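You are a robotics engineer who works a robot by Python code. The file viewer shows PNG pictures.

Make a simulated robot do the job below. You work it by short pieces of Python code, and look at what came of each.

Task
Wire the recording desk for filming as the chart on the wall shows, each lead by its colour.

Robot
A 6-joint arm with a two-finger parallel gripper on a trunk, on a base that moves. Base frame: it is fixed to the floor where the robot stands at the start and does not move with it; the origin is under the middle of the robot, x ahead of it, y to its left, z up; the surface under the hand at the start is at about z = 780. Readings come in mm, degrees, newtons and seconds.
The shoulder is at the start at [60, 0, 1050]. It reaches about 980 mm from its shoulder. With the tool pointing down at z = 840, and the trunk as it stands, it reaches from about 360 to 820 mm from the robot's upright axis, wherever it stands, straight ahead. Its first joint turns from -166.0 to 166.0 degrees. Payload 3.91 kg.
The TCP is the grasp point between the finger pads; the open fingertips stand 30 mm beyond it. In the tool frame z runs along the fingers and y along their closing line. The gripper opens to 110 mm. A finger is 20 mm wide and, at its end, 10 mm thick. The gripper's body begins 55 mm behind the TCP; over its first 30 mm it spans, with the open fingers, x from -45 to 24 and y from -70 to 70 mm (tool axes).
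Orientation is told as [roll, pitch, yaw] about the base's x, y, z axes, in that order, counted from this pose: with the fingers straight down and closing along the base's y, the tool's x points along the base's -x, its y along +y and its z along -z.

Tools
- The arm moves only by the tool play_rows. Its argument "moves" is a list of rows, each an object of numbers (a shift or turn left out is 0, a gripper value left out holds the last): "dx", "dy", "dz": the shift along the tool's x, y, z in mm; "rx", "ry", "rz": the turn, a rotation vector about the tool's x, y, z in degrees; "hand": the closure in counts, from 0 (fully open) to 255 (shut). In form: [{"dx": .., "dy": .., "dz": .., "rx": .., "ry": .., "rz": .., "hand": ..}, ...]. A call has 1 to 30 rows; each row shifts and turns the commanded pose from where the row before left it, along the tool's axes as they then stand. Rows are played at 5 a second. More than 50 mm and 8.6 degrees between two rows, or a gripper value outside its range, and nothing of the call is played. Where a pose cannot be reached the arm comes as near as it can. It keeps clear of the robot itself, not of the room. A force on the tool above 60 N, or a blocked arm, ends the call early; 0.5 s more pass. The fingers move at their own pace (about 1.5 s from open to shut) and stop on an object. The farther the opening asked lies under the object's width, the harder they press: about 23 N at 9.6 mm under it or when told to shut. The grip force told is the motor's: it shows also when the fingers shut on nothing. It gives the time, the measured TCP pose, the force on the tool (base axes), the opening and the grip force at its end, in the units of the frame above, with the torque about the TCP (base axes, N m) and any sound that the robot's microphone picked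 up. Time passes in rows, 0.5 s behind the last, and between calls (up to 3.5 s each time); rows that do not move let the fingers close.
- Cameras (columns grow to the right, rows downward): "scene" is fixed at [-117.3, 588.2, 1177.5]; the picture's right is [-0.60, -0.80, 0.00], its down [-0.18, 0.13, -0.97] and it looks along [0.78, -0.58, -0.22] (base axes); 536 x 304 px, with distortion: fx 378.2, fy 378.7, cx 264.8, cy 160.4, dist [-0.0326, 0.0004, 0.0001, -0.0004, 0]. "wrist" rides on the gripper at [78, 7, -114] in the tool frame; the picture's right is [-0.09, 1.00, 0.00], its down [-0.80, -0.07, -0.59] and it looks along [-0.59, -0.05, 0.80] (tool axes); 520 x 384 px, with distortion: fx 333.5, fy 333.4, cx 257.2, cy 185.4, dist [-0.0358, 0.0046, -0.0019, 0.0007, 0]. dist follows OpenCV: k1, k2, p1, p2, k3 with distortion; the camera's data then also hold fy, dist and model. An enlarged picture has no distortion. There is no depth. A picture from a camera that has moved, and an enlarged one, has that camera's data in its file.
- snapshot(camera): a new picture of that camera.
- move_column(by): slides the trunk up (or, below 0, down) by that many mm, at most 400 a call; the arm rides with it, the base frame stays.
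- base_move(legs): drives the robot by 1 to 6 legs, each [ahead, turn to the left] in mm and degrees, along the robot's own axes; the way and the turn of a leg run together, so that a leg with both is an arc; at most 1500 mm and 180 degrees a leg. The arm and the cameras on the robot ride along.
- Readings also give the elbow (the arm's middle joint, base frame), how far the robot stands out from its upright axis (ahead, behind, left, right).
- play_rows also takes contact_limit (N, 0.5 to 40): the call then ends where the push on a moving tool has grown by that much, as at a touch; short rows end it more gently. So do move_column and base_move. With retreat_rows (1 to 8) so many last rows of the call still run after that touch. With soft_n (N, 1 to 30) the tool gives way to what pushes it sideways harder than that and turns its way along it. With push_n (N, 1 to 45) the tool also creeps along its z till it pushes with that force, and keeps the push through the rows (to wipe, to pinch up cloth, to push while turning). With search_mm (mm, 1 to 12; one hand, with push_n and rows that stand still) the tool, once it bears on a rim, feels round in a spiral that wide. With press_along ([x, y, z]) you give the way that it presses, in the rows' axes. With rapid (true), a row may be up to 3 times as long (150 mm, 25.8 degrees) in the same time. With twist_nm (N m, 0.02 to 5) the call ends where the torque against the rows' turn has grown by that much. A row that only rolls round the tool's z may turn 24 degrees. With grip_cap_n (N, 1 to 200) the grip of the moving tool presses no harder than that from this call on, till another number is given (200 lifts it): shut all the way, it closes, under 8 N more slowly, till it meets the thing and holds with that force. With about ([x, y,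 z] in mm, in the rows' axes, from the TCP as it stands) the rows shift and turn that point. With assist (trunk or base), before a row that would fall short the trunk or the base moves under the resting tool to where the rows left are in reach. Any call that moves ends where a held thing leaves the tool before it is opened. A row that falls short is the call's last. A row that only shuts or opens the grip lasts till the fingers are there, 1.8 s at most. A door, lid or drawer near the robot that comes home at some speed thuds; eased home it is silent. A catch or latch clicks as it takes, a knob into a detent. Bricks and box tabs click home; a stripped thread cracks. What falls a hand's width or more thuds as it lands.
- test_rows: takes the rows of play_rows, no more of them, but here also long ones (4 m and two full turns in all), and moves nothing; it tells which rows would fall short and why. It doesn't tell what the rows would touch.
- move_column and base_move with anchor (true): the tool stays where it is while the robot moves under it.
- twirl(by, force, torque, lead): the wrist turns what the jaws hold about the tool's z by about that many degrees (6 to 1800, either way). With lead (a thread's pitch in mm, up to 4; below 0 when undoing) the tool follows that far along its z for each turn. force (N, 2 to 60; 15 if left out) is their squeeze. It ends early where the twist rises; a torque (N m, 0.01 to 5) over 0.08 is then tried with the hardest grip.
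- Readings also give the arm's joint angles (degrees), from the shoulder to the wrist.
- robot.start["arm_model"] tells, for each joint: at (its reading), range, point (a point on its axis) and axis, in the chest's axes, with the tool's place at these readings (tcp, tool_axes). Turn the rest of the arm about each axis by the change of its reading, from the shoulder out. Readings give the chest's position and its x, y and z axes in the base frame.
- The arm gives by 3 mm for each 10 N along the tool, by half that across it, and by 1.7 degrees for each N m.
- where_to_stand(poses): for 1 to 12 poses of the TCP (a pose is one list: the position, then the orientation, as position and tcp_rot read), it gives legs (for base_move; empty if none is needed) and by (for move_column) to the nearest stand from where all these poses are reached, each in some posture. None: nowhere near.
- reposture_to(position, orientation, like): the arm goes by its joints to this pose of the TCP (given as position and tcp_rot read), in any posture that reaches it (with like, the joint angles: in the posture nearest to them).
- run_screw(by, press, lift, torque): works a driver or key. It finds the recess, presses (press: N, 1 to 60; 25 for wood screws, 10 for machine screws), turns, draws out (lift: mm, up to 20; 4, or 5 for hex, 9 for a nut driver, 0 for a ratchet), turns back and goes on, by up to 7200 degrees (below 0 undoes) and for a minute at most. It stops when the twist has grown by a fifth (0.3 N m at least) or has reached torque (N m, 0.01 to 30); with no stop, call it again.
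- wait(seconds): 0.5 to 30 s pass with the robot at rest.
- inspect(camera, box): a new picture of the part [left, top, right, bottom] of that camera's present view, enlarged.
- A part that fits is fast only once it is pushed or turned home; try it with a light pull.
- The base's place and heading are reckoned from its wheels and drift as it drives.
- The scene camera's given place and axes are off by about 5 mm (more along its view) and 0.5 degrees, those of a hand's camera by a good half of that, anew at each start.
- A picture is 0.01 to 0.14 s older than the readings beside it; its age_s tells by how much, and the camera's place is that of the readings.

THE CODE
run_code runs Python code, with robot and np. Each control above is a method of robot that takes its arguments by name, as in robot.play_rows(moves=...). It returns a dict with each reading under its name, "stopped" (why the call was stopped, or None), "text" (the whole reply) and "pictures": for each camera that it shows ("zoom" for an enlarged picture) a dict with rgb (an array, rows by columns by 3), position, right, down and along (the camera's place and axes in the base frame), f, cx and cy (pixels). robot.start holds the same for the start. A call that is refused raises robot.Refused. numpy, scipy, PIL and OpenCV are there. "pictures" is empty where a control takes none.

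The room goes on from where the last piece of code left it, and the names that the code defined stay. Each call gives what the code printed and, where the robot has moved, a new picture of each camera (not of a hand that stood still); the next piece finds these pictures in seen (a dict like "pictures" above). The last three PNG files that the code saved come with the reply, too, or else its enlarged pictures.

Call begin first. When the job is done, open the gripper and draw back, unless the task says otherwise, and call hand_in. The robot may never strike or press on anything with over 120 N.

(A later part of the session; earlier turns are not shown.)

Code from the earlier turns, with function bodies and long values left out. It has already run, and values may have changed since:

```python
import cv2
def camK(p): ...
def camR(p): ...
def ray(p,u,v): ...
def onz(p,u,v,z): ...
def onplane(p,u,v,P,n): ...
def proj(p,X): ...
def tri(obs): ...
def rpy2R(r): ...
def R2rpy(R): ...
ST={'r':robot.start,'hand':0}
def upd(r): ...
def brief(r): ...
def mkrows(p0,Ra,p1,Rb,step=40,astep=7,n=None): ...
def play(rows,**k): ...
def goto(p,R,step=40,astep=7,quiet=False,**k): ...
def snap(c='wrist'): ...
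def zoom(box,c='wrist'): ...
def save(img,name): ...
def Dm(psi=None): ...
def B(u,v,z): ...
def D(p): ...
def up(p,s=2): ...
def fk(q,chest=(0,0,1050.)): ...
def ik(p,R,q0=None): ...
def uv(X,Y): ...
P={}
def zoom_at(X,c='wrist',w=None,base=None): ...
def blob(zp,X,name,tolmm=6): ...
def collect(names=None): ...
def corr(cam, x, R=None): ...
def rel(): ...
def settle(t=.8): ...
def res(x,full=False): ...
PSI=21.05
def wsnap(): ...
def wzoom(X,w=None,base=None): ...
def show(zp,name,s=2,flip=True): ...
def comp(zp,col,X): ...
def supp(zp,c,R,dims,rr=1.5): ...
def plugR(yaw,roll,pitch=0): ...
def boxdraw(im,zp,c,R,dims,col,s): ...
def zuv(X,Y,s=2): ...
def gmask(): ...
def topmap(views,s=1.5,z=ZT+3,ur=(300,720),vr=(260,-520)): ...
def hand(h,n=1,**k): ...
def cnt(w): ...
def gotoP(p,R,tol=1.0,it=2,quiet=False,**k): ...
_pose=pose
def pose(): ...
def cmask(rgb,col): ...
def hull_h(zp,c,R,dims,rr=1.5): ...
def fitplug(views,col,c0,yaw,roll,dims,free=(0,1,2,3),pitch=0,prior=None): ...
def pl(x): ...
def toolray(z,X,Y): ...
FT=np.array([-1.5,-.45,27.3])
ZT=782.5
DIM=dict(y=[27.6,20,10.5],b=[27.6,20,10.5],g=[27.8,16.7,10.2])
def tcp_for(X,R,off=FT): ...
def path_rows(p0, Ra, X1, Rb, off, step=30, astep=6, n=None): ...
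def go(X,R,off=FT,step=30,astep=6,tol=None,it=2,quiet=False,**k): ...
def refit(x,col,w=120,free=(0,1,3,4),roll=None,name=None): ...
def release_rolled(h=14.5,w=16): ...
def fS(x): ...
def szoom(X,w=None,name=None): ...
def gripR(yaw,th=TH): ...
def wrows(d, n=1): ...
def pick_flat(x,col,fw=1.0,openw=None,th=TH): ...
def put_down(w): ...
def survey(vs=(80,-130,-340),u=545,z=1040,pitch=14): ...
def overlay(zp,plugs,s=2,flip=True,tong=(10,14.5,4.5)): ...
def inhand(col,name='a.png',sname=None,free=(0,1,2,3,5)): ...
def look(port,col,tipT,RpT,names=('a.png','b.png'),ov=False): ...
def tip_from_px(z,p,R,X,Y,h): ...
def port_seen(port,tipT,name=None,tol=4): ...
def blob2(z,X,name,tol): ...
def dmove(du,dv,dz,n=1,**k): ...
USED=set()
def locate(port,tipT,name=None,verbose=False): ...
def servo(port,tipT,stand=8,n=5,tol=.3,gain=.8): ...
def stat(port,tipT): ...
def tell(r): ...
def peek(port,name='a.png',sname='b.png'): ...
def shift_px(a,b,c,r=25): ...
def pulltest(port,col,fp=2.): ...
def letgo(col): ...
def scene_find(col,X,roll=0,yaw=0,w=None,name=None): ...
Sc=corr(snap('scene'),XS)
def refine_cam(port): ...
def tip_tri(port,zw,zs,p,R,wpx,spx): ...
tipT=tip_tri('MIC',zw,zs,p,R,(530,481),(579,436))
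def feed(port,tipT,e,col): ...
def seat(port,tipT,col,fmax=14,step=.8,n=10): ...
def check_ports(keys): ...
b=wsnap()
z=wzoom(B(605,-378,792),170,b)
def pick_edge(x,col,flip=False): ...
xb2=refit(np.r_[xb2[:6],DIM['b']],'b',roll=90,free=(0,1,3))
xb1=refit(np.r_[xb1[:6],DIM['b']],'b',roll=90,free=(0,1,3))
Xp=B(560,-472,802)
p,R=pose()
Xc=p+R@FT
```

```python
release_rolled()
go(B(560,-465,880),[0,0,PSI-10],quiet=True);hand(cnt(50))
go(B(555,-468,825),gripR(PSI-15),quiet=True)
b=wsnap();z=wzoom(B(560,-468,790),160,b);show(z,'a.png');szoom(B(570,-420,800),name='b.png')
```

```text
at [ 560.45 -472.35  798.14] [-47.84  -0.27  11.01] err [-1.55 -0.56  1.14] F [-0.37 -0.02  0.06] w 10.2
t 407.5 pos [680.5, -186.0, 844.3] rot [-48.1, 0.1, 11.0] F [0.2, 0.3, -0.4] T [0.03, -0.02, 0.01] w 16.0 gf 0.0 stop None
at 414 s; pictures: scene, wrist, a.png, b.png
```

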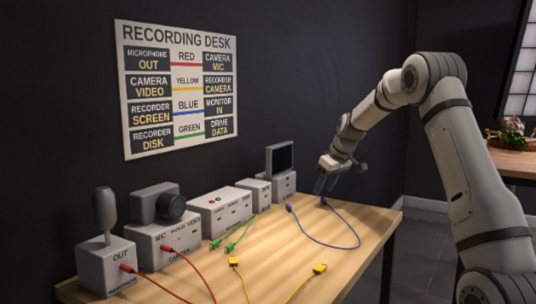

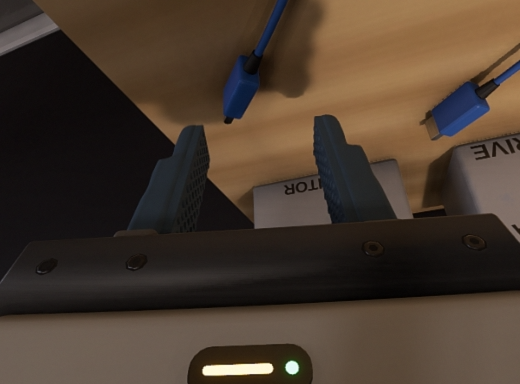

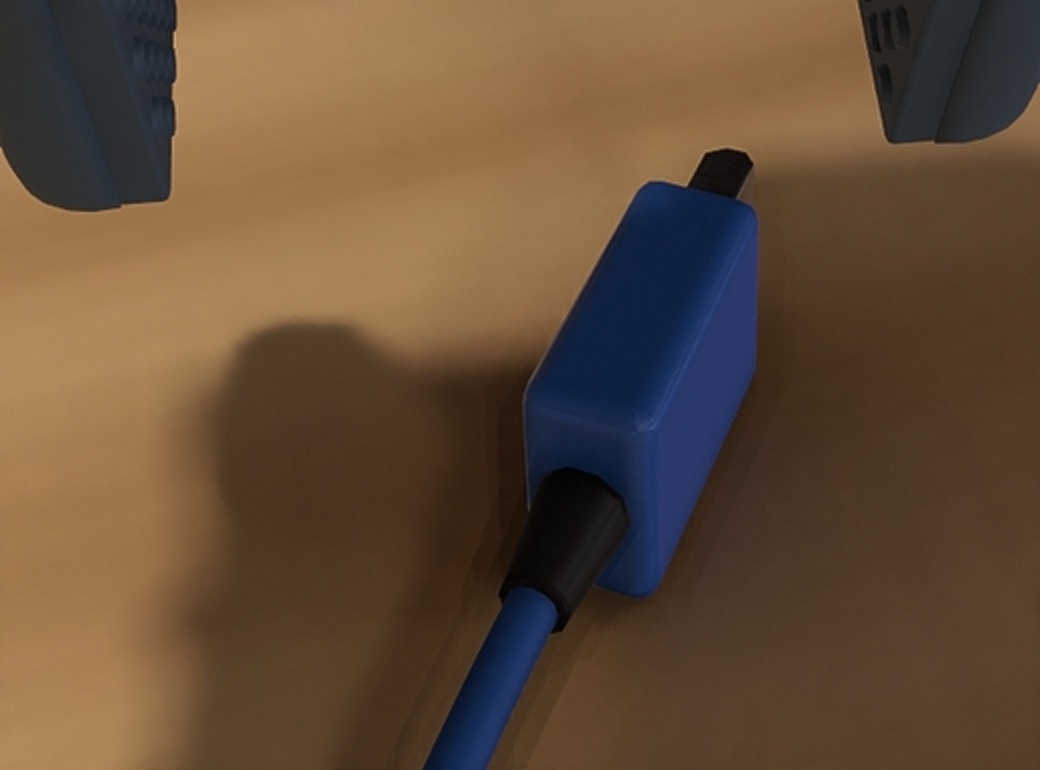

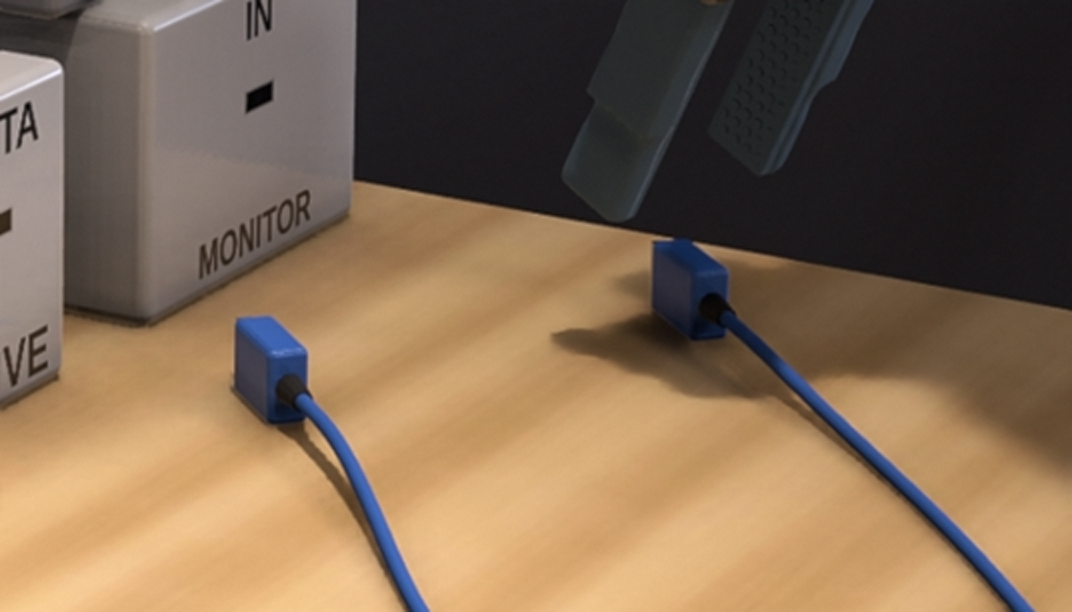

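```python
xb2=refit(np.r_[onz(z,*zuv(640,380),792),PSI-38,90,0,DIM['b']],'b',roll=90,free=(0,1,3),name='a.png')
print('other table',D(onz(Sc,457,166,750)),'floor corner',D(onz(Sc,404,207,0)))
Xp=B(565,-445,802)
print(ik(tcp_for(Xp,[48,0,PSI-30]),[48,0,PSI-30]))
go(np.r_[xb2[:2],830],[0,0,xb2[3]],quiet=True)
xb2=refit(xb2,'b',roll=90,free=(0,1,3))
pick_edge(xb2,'b')
p,R=pose();Xc=p+R@FT
go(Xc+[0,0,10],R,quiet=True)
go(Xp,[0,0,PSI-30],step=15,astep=4)
go(Xp,[48,0,PSI-30],contact_limit=6);print(ST['r']['joint angles'])
szoom(B(520,-360,800),150,'b.png')
```

```text
plug [ 553.57 -477.16  792.2 ] yaw -21.2 (desk -42.2 ) roll 90.0 pitch 0.0 e 0.06
other table [  257.95 -1439.28   750.  ] floor corner [  775.41 -2892.6      0.  ]
(array([ 32.6 ,  55.17,   0.  ,  54.59,  42.98,  93.11, -30.3 ]), np.float64(2.820724043461046e-11))
plug [ 554.48 -477.03  792.2 ] yaw -21.1 (desk -42.2 ) roll 90.0 pitch 0.0 e 0.09
at [ 553.73 -477.38  791.84] [  0.2   -0.26 -21.07] err [-0.75 -0.35 -0.06] F [-0.13 -0.26 -0.1 ] w 26.2
t 422.8 pos [687.4, -247.0, 818.5] rot [0.2, -0.2, -21.1] F [-0.7, -0.2, 1.1] T [0.03, -0.02, 0.0] w 10.1 gf 23.4 stop None
at [ 563.89 -443.94  801.98] [-0.09  0.35 -8.76] err [-1.11  1.06 -0.02] F [-0.23  0.3  -0.26] w 10.1
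at [ 565.91 -443.64  801.91] [47.73 -0.17 -8.89] err [ 0.91  1.36 -0.09] F [-0.04 -0.06  0.08] w 10.1
[32.4, 54.8, 0.0, 55.1, 42.9, 92.7, -30.5]
at 429 s; pictures: scene, wrist, a.png, b.png
```

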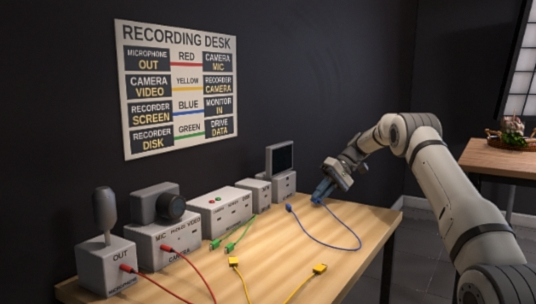

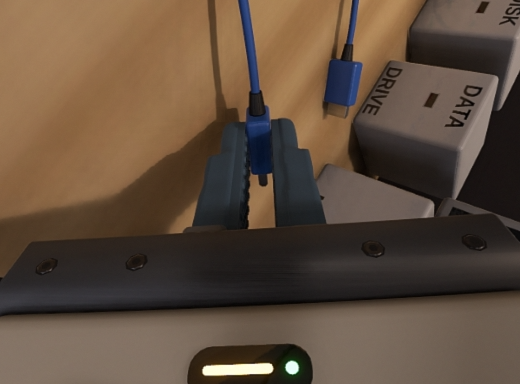

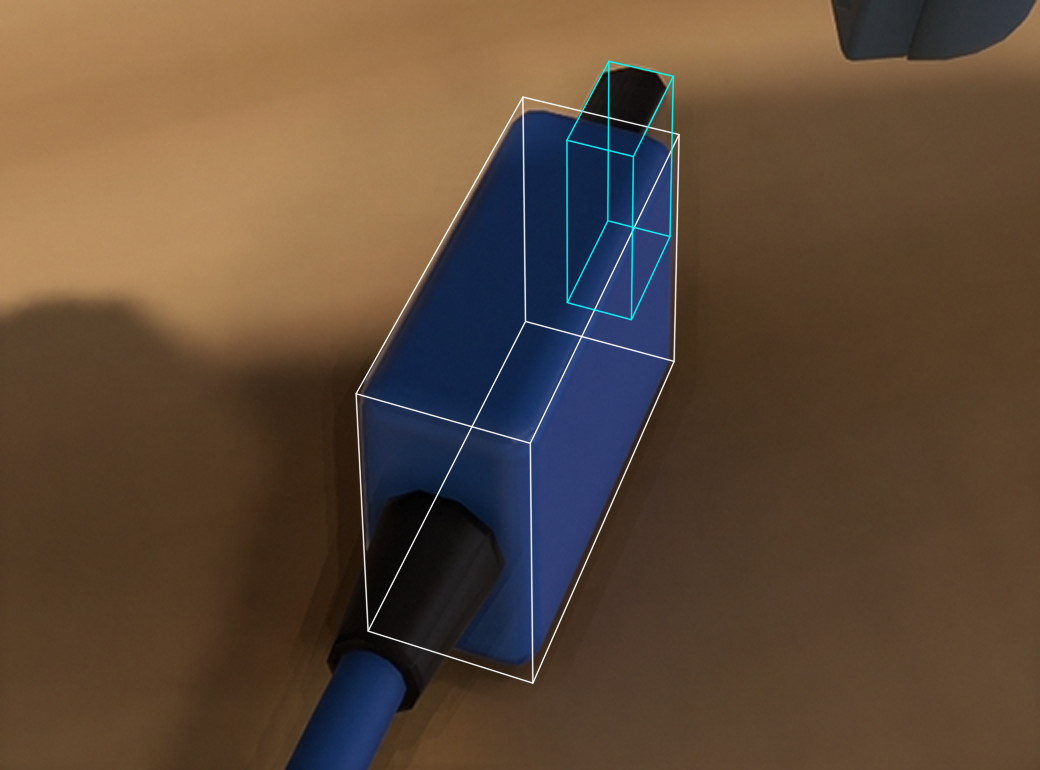

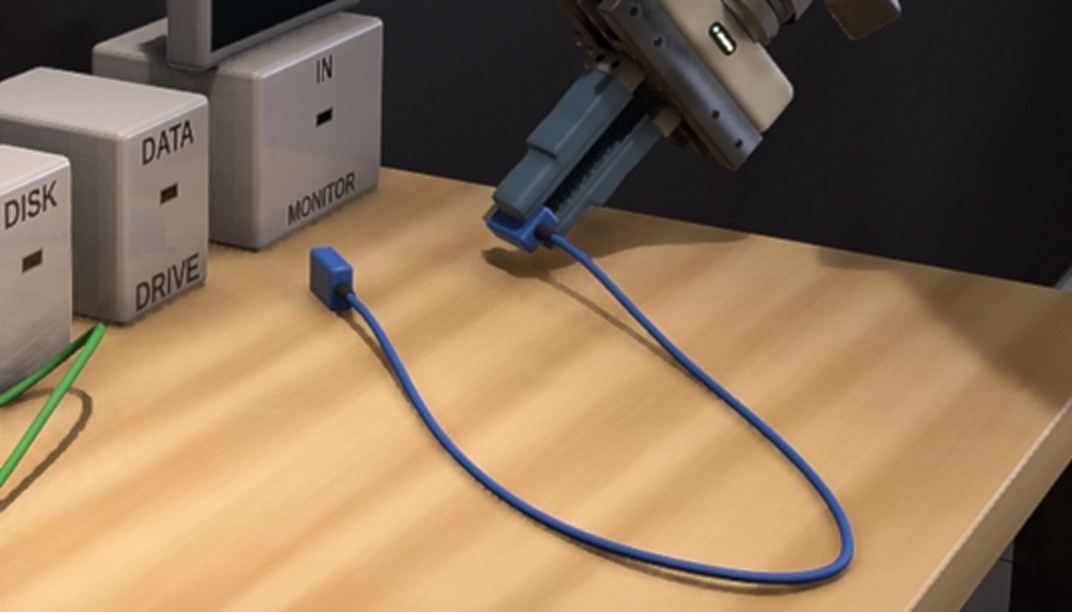

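```python
go(Xp,[53,0,PSI-30],contact_limit=6,quiet=True)
release_rolled(h=15)
szoom(B(570,-420,800),name='b.png')
go(B(560,-450,880),[0,0,PSI-30],quiet=True);hand(cnt(50))
go(B(560,-445,825),gripR(PSI-30),quiet=True)
b=wsnap();z=wzoom(B(563,-447,790),160,b);show(z,'a.png')
```

```text
at [ 566.29 -444.19  796.19] [53.04 -0.3  -8.97] err [ 0.68  1.6  -1.31] F [ 0.43 -0.03 -0.06] w 10.1
t 433.2 pos [676.5, -268.6, 839.8] rot [53.1, -0.2, -9.0] F [0.9, -0.3, -0.5] T [0.0, 0.0, -0.01] w 16.4 gf 0.0 stop None
at 440 s; pictures: scene, wrist, b.png, a.png
```

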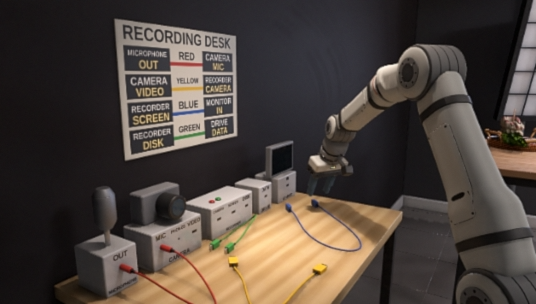

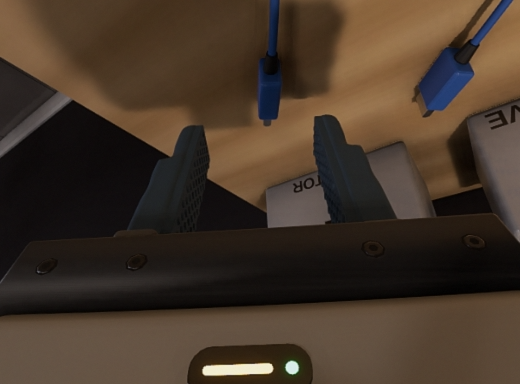

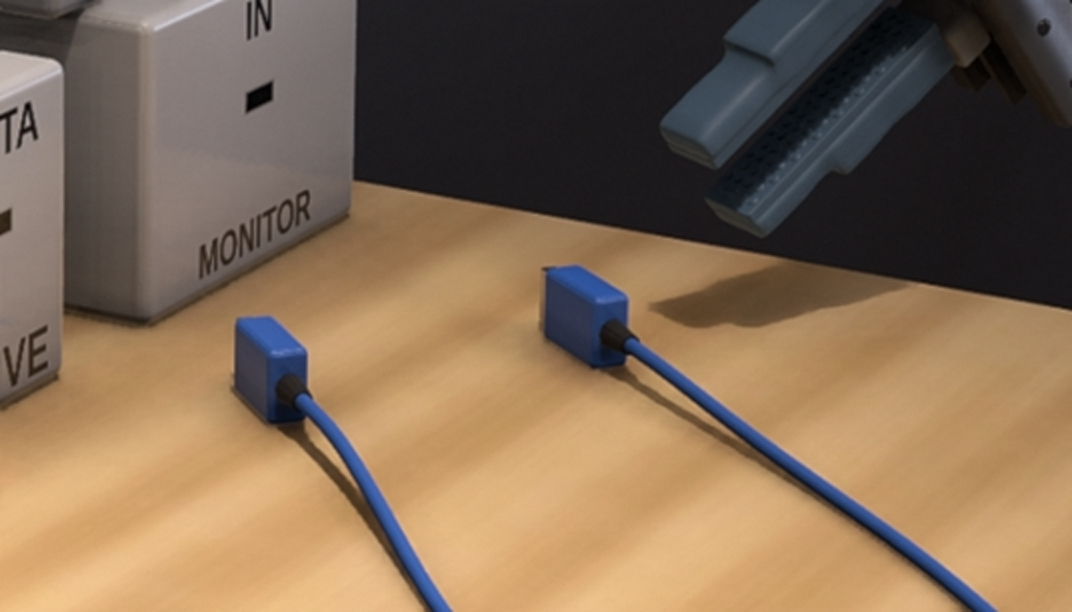

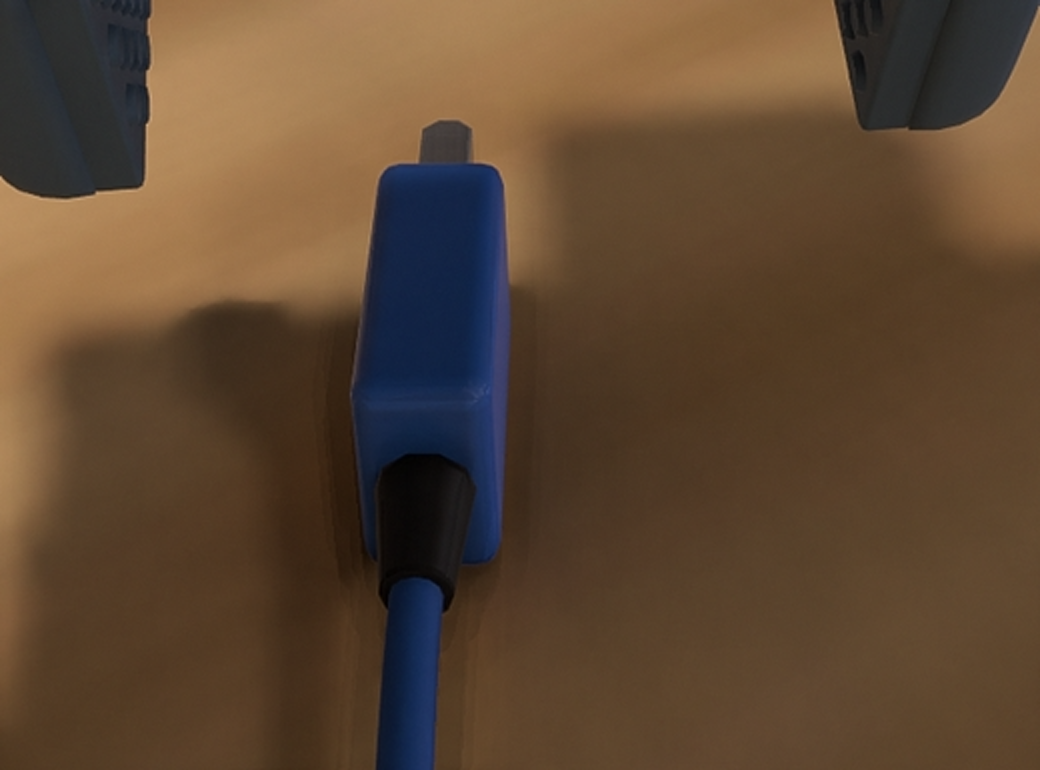

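```python
def roll_over(x,col,side,press=1.3,phimax=90,shots=True):
    # side=+1: the plug's top goes to its left (seen along the plug), -1: to its right
    H,T=DIM[col][1],DIM[col][2];lean=20
    yv=plugR(x[3],0)[:,1]*side;R=gripR(x[3]-90*side,lean)
    piv=np.r_[x[:2],ZT]+yv*T/2
    e=np.array([np.cos(np.radians(lean)),-np.sin(np.radians(lean))])
    def fc(ph):
        s,c=np.sin(np.radians(ph)),np.cos(np.radians(ph))
        q=np.array([H*s,H*c])-T/2*e if ph<=lean else np.array([-T*c+H*s,T*s+H*c])+T/2*e
        return piv+yv*q[0]+[0,0,q[1]]
    hand(255)
    go(fc(0)+[0,0,25],R,astep=7,quiet=True);go(fc(0)+[0,0,3.5],R,tol=1,it=2,contact_limit=4)
    r=play(wrows([0,0,-6],15),contact_limit=2.2);p,RR=pose();print('touch' if r['stopped'] else 'no touch',D(p+RR@FT-fc(0)),r['wrist_force'])
    play(wrows([0,0,-press],2));print('press',settle(.5)['mean force'])
    out=[]
    for a,b_ in ((0,30),(30,60),(60,phimax)):
        p,RR=pose();rows=[]
        for ph in np.linspace(a,b_,7)[:-1]:
            t=RR.T@(fc(ph+(b_-a)/6)-fc(ph));rows.append(dict(dx=float(t[0]),dy=float(t[1]),dz=float(t[2])))
        r=play(rows,contact_limit=10);st=r['stopped'];print(b_,'F',settle(.5)['mean force'],st)
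        if shots:
            out.append(np.hstack([wzoom(piv+yv*5+[0,0,8],110)['rgb'][::-1,::-1][:304],szoom(piv+yv*5+[0,0,8],50)['rgb'][:304]]))
        if st: break
    if shots: save(np.vstack(out),'a.png')
    return piv+yv*H/2+[0,0,T/2]
xb2=refit(np.r_[onz(z,*zuv(430,350),792),PSI-35,90,0,DIM['b']],'b',roll=90,free=(0,1,3))
print(ik(tcp_for(xb2[:3],gripR(xb2[3]+90,20)),gripR(xb2[3]+90,20)))
go(np.r_[xb2[:2],850],gripR(xb2[3],10),quiet=True)
Xn=roll_over(xb2,'b',-1)
```

```text
plug [ 567.05 -441.86  792.2 ] yaw -15.3 (desk -36.3 ) roll 90.0 pitch 0.0 e 0.08
(array([  25.35,   45.35,    0.  ,   65.13,   20.48,   74.17, -106.51]), np.float64(2.4283753827189966e-13))
at [ 567.5  -442.75  808.18] [ -0.1  -20.28  74.6 ] err [ 0.64 -0.63  0.98] F [-0.12 -0.02 -0.15] w 0.0
touch [ 2.24 -0.56  1.98] [-0.6, 0.7, 1.2]
press [-0.45, 0.4, 2.55]
30 F [1.92, -0.32, 3.26] None
60 F [-0.06, -0.05, 0.31] None
90 F [-0.31, 0.36, -0.2] None
at 460 s; pictures: scene, wrist, a.png
```

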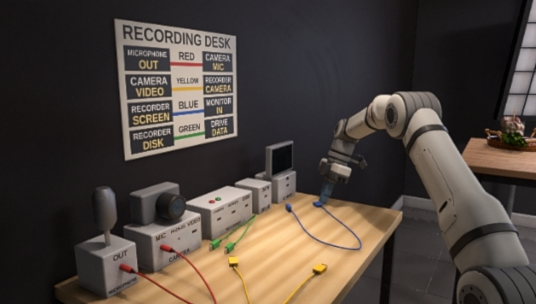

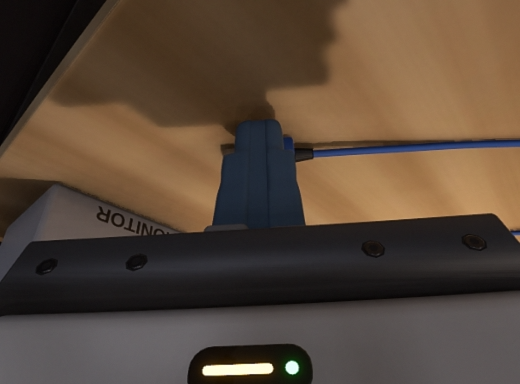

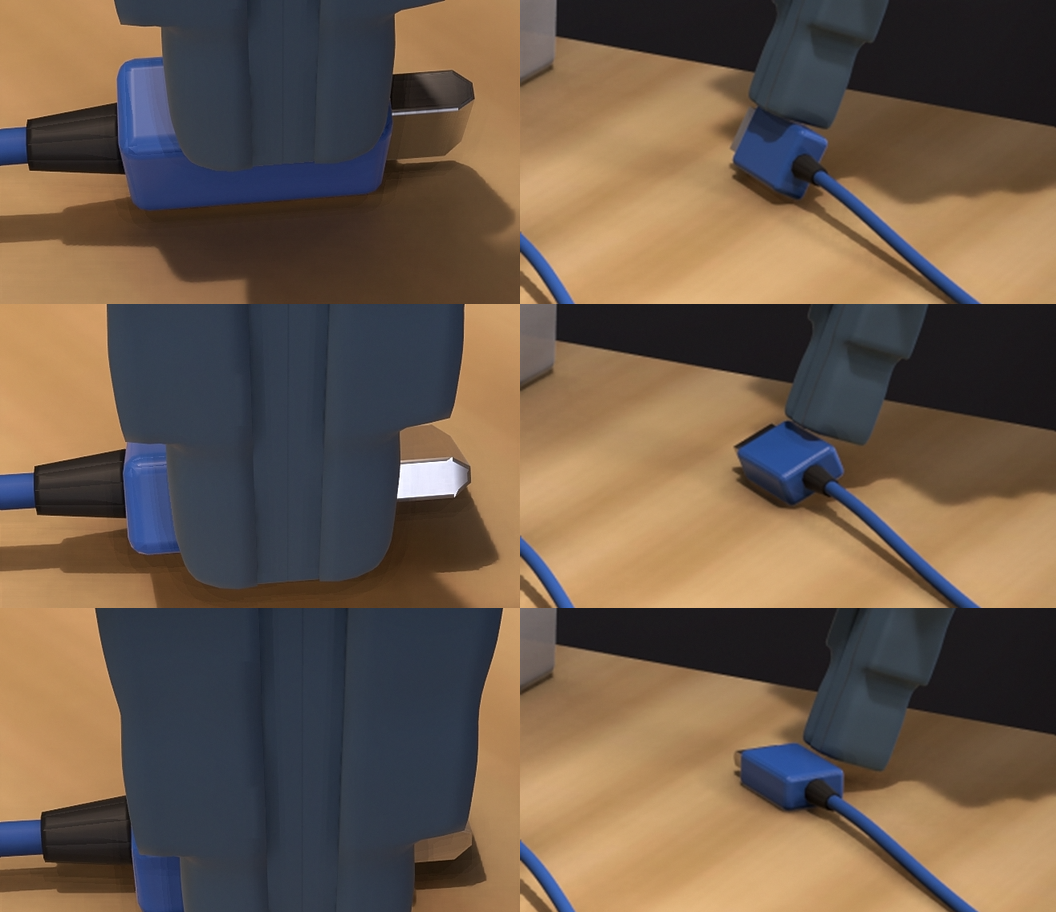

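```python
play(wrows([0,0,6],3)+wrows([0,0,44],2));settle(.5)
szoom(Xn,50,name='b.png')
go(np.r_[Xn[:2],850],gripR(xb2[3]),quiet=True);hand(cnt(45))
go(np.r_[Xn[:2],822],gripR(xb2[3]),quiet=True)
def refit2(x,col,name='a.png',free=(0,1,3),scene=True):
    x=refit(x,col,roll=x[4],free=free,name=name)
    if scene:
        try:
            b=wsnap();z=wzoom(x[:3],120,b);zs=szoom(x[:3],50)
            x2,e=fitplug([z,zs],col,x[:3],x[3],x[4],DIM[col],free=(0,1,2,3,4,5));print('two views',D(x2[:3]),x2[3:6],round(e,2))
        except Exception as ex: print(ex)
    return x
xb2=refit2(np.r_[Xn,xb2[3],0,0,DIM['b']],'b')
```

```text
plug [ 579.68 -444.34  787.75] yaw -15.2 (desk -36.3 ) roll 0.0 pitch 0.0 e 1.72
two views [ 571.13 -438.29  796.14] [-15.53  -0.24  -1.01] 1.89
at 468 s; pictures: scene, wrist, b.png, a.png
```

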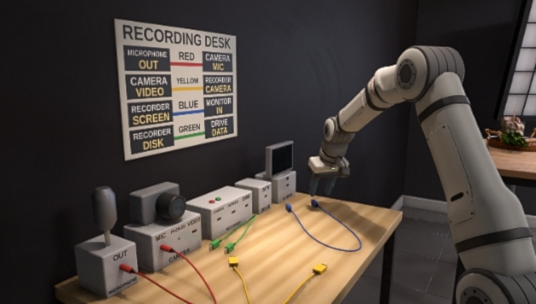

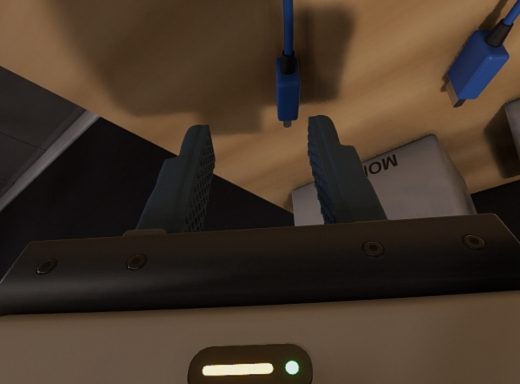

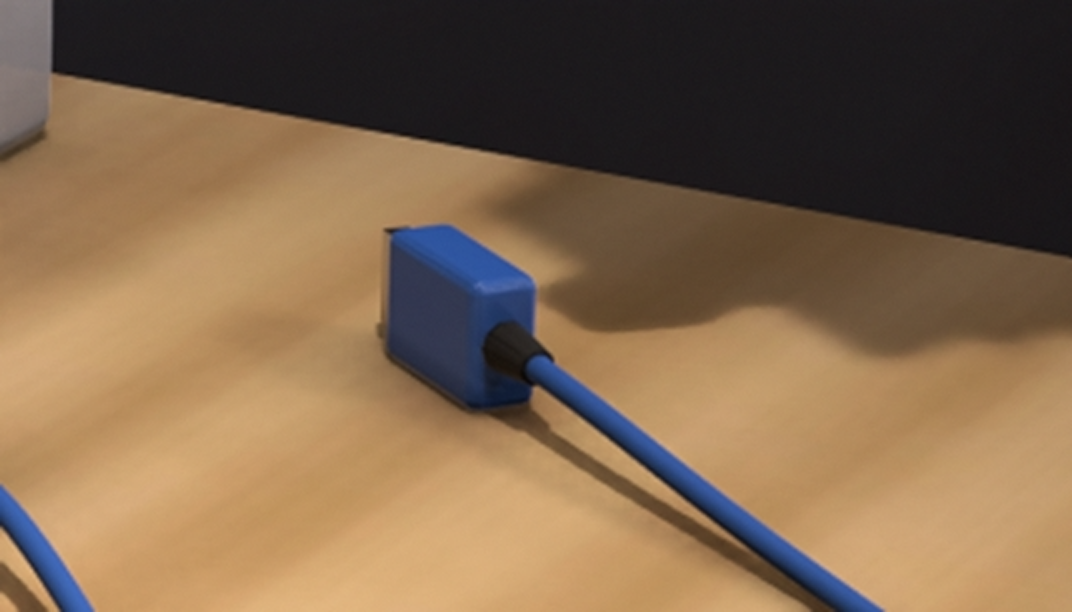

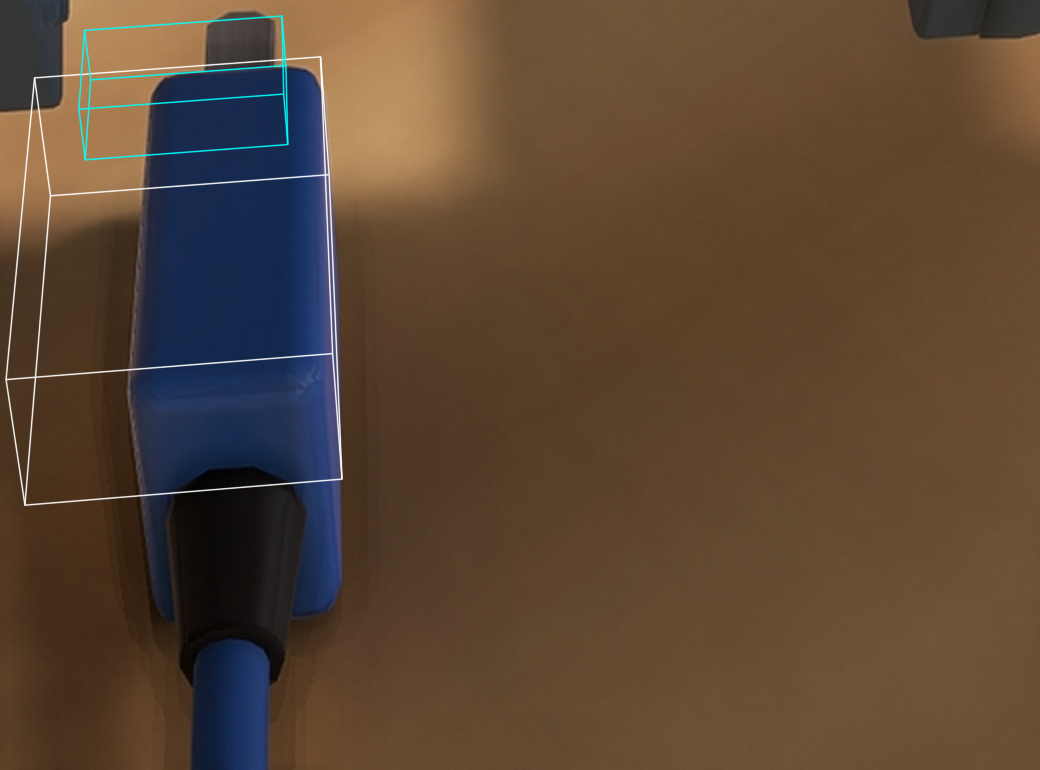

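```python
xb2=refit(np.r_[B(569,-440,792),xb2[3],90,0,DIM['b']],'b',roll=90,free=(0,1,3))
go(np.r_[xb2[:2],850],gripR(xb2[3],10),quiet=True)
print(ik(tcp_for(xb2[:3],gripR(xb2[3]-90,20)),gripR(xb2[3]-90,20)))
Xn=roll_over(xb2,'b',+1)
r=play(wrows([0,0,-4],10),contact_limit=2.5);print(r['stopped']);settle(2)
z1=szoom(B(520,-360,800),150)
play(wrows([0,0,6],6)+wrows([0,0,44],2));settle(.5)
z2=szoom(B(520,-360,800),150)
save(cv2.resize(np.vstack([z1['rgb'],z2['rgb']]),None,fx=1.7,fy=1.7,interpolation=cv2.INTER_CUBIC),'b.png')
```

```text
plug [ 568.4  -441.47  792.2 ] yaw -16.5 (desk -37.6 ) roll 90.0 pitch 0.0 e 0.09
(array([ 11.36,  44.43,   0.  ,  66.85, -21.01,  71.81, 102.35]), np.float64(1.337327255465376e-10))
at [ 569.2  -441.5   806.55] [   0.18  -19.84 -106.78] err [ 0.61 -0.27 -0.64] F [-0.4   0.33 -0.02] w 0.2
touch [-0.32 -0.46  1.52] [-0.2, 0.0, 1.3]
press [-1.38, 0.5, 2.59]
30 F [0.56, -0.71, 1.43] None
60 F [-0.12, -0.12, -0.07] None
90 F [-0.22, 0.03, -0.22] None
None
at 495 s; pictures: scene, wrist, a.png, b.png
```

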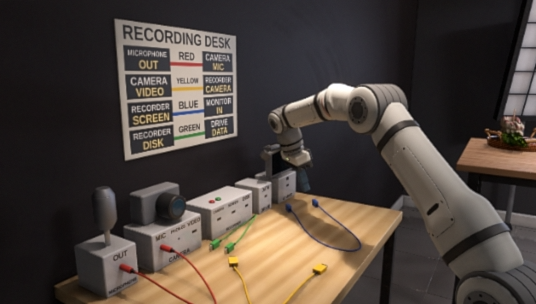

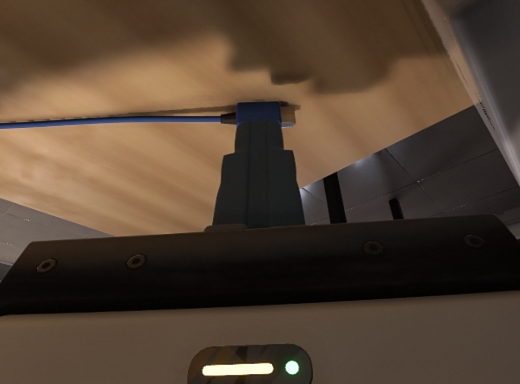

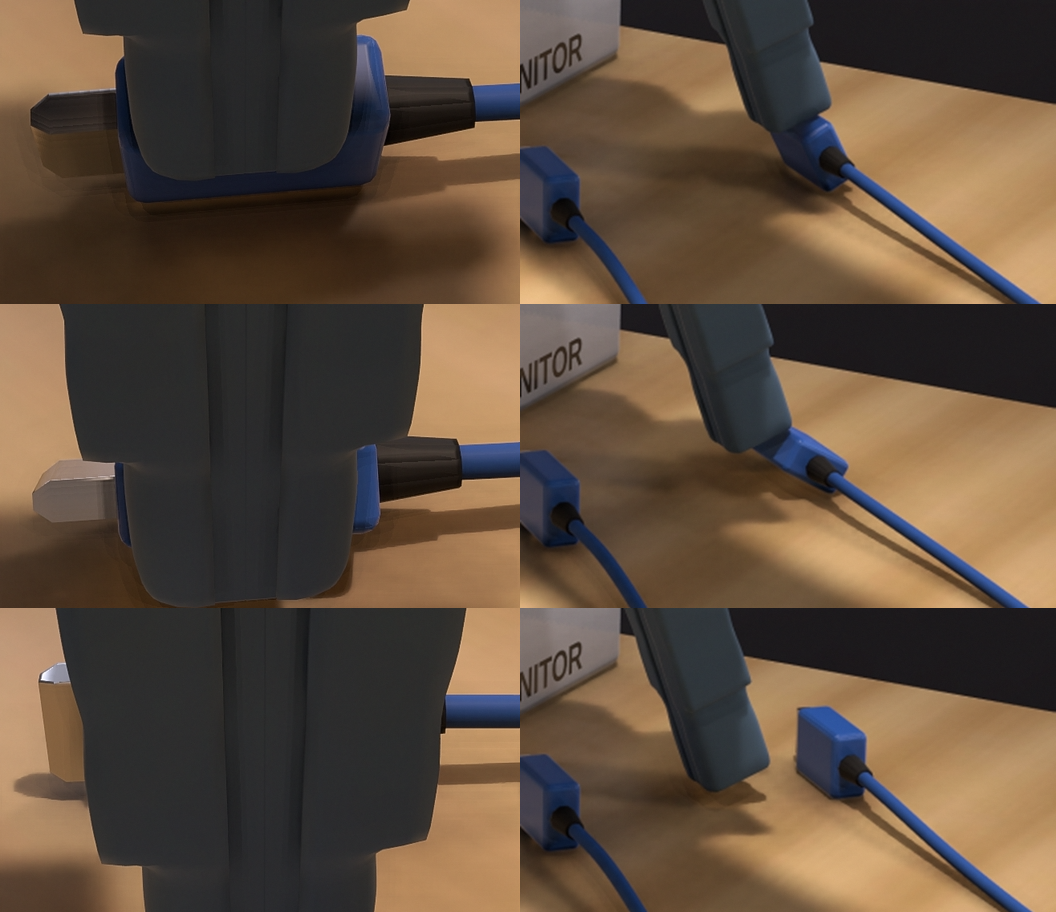

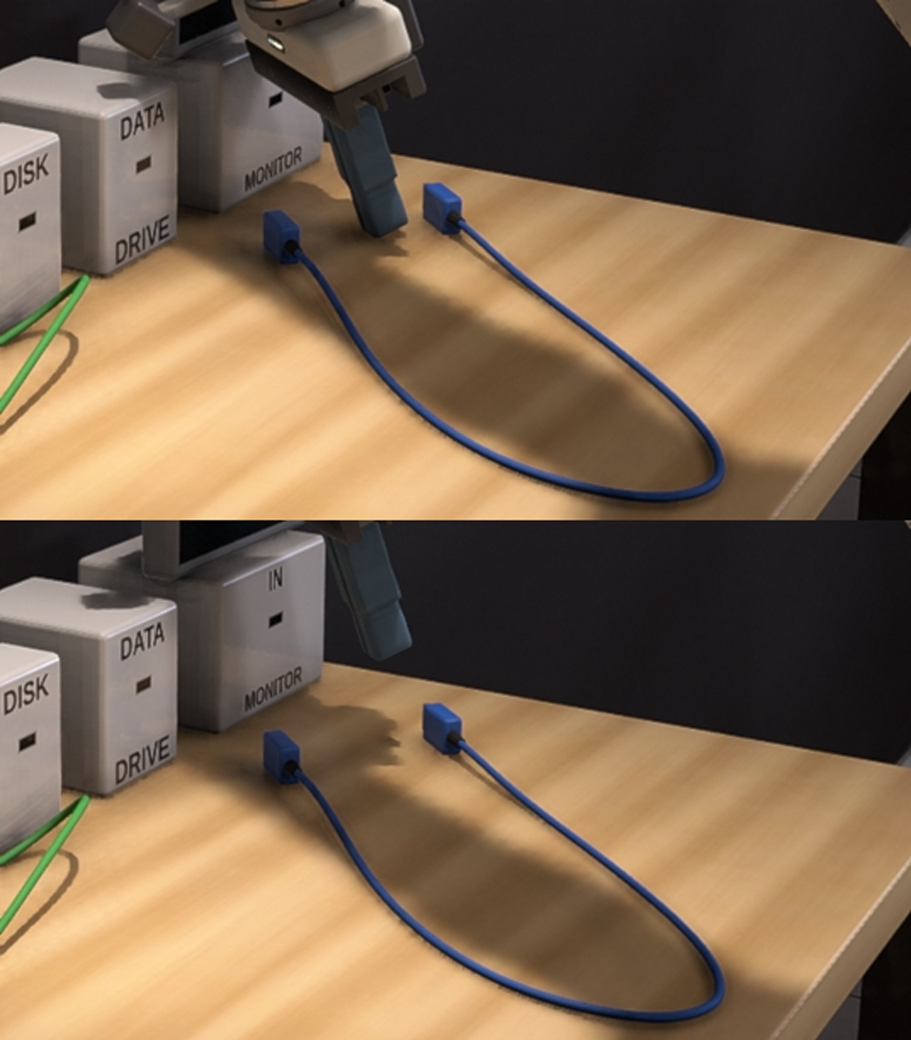

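```python
pT,RT=_pose();b=wsnap()
for q in ((497,213),(22,243),(27,237)):
    o,r=ray(b,*q);o=RT.T@(o-pT);r=RT.T@r;print('rail',o+r*(24-o[0])/r[0],o+r*(-55-o[2])/r[2])
go(B(590,-400,880),[0,0,xb1[3]],quiet=True);hand(cnt(40))
go(np.r_[xb1[:2],832],[0,0,xb1[3]],quiet=True)
xb1=refit(xb1,'b',roll=90,free=(0,1,3))
pick_edge(xb1,'b')
p,R=pose();Xc=p+R@FT
go(Xc+B(-15,5,20),R,quiet=True)
go(B(575,-230,815),[0,0,PSI],step=15,astep=4)
szoom(B(480,-280,800),220,'a.png')
go(B(530,-75,805),[0,0,PSI+45],step=15,astep=4)
szoom(B(480,-280,800),220,'b.png')
```

```text
rail [ 24.    52.41 -60.5 ] [ 18.74  57.27 -55.  ]
rail [ 24.   -54.01 -60.83] [ 18.39 -60.57 -55.  ]
rail [ 24.   -53.9  -58.89] [ 20.39 -58.11 -55.  ]
plug [ 617.43 -362.97  792.2 ] yaw -20.3 (desk -41.3 ) roll 90.0 pitch 0.0 e 0.08
at [ 616.75 -363.37  791.65] [ -0.04   0.03 -20.35] err [-0.67 -0.41 -0.25] F [-0.24 -0.1   0.13] w 26.3
t 507.6 pos [704.7, -117.2, 818.5] rot [0.0, 0.0, -20.4] F [0.2, 0.3, 0.3] T [0.01, 0.01, -0.01] w 10.0 gf 23.0 stop None
at [ 573.42 -225.35  815.57] [-0.26  0.11 21.21] err [-1.58  4.65  0.57] F [ 0.39 -0.11 -0.2 ] w 10.0
at [530.15 -77.96 805.34] [ 0.11  0.02 66.3 ] err [ 0.15 -2.96  0.34] F [0.12 0.22 0.01] w 10.0
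at 515 s; pictures: scene, wrist, a.png, b.png
```

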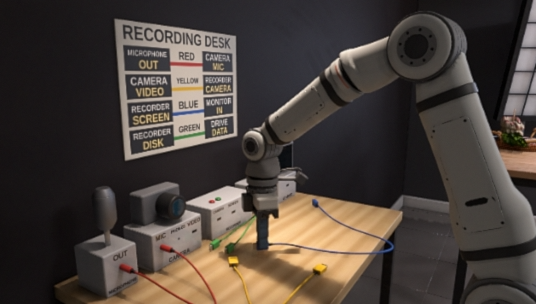

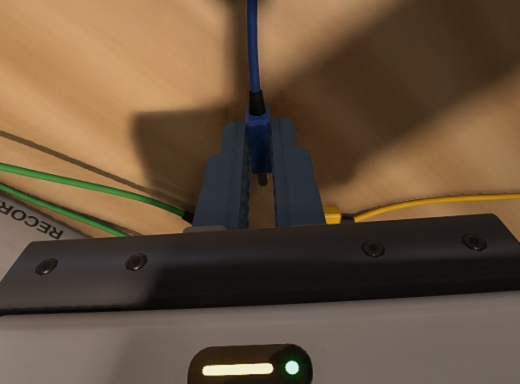

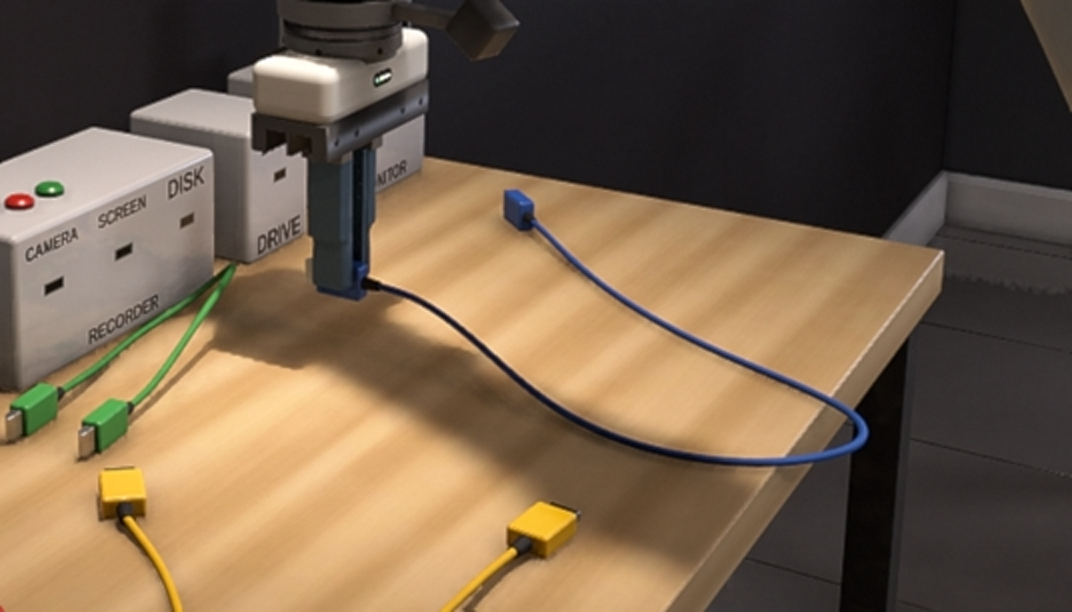

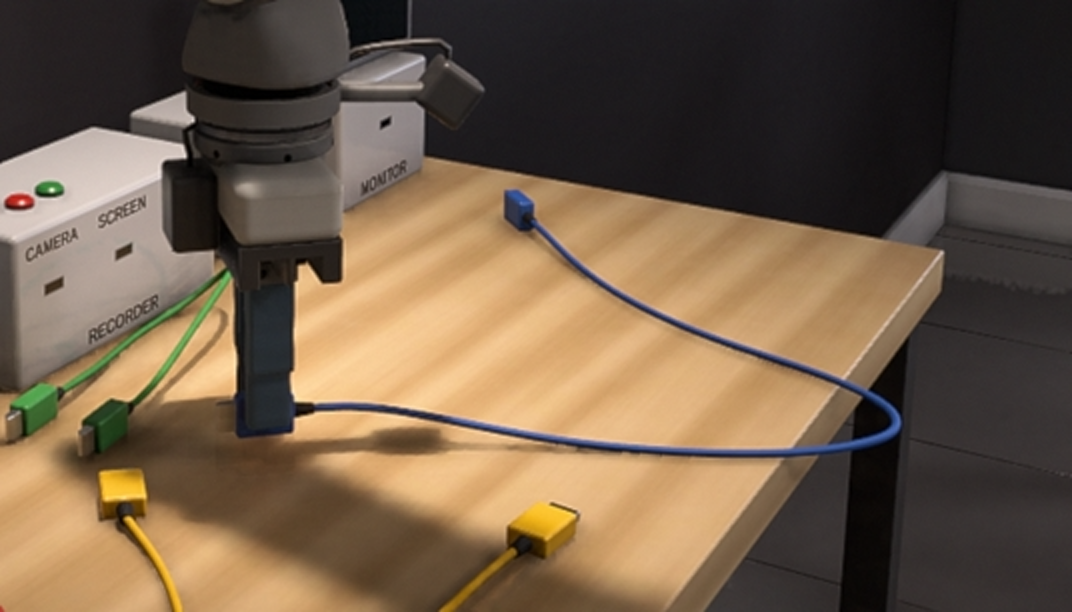

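```python
go(B(530,-70,793.5),[0,0,PSI+45],contact_limit=3);hand(cnt(26),2);play(wrows([0,0,60],3))
go(B(560,-300,880),[0,0,PSI],quiet=True)
xb2=scene_find('b',B(562,-452,792),roll=90,yaw=PSI-37,w=50)
hand(cnt(45))
go(np.r_[xb2[:2],835],gripR(xb2[3],10),quiet=True)
xb2=refit(xb2,'b',roll=90,free=(0,1,3))
def roll_over(x,col,side,press=2.0,lean=15,shots=True):
    H,T=DIM[col][1],DIM[col][2]
    yv=plugR(x[3],0)[:,1]*side;R=gripR(x[3]-90*side,lean)
    piv=np.r_[x[:2],ZT]+yv*T/2
    e=np.array([np.cos(np.radians(lean)),-np.sin(np.radians(lean))]);sh=-1.5*e
    def fc(ph):
        s,c=np.sin(np.radians(ph)),np.cos(np.radians(ph))
        q=np.array([H*s,H*c])-T/2*e if ph<=lean else np.array([-T*c+H*s,T*s+H*c])+T/2*e
        q=q+sh
        if ph>50: q=q-np.array([(ph-50)/40*5.,-(ph-50)/40*5*np.tan(np.radians(lean))])
        return piv+yv*q[0]+[0,0,q[1]]
    hand(255)
    go(fc(0)+[0,0,25],R,astep=7,quiet=True);go(fc(0)+[0,0,4.5],R,tol=1,it=2,contact_limit=4)
    r=play(wrows([0,0,-7],15),contact_limit=2.2);p,RR=pose();print('touch' if r['stopped'] else 'no touch',D(p+RR@FT-fc(0)),r['wrist_force'])
    play(wrows([0,0,-press],2));print('press',settle(.5)['mean force'])
    out=[]
    for a,b_ in ((0,45),(45,90)):
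        p,RR=pose();rows=[]
        for ph in np.linspace(a,b_,10)[:-1]:
            t=RR.T@(fc(ph+(b_-a)/9)-fc(ph));rows.append(dict(dx=float(t[0]),dy=float(t[1]),dz=float(t[2])))
        r=play(rows,contact_limit=10);st=r['stopped'];print(b_,'F',settle(.5)['mean force'],st)
        if shots: out.append(szoom(piv+yv*5+[0,0,8],50)['rgb'][:304])
        if st: break
    if ST['r']['mean force'][2]<1.5:
        r=play(wrows([0,0,-4],10),contact_limit=2.2);print('pressed flat' if r['stopped'] else 'no contact')
    settle(1);out.append(szoom(piv+yv*5+[0,0,8],50)['rgb'][:304])
    play(wrows([0,0,8],10));settle(1);out.append(szoom(piv+yv*5+[0,0,8],50)['rgb'][:304])
    play(wrows([0,0,40],2))
    while len(out)<4: out.append(out[-1])
    save(np.vstack([np.hstack(out[:2]),np.hstack(out[2:])]),'a.png')
    return piv+yv*H/2+[0,0,T/2]
Xn=roll_over(xb2,'b',-1)
szoom(B(480,-280,800),220,'b.png')
```

```text
at [530.01 -71.33 792.37] [ 0.13  0.01 65.78] err [ 0.01 -1.33 -1.13] F [ 0.39  0.01 -0.1 ] w 10.0
scene fit [ 536.98 -423.01  792.2 ] 2.2 5.214581109395206
plug [ 524.31 -414.85  792.2 ] yaw -17.4 (desk -38.5 ) roll 90.0 pitch 0.0 e 3.42
at [ 525.17 -413.6   807.76] [  0.24 -15.2   72.39] err [ 0.07  0.25 -0.39] F [-0.22  0.07  0.42] w 0.0
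no touch [ 0.92 -1.54 -3.91] [-0.5, -0.1, 0.3]
press [0.28, -0.05, -0.02]
45 F [0.27, -0.34, -0.17] None
90 F [0.04, -0.12, 0.12] None
pressed flat
at 548 s; pictures: scene, wrist, a.png, b.png
```

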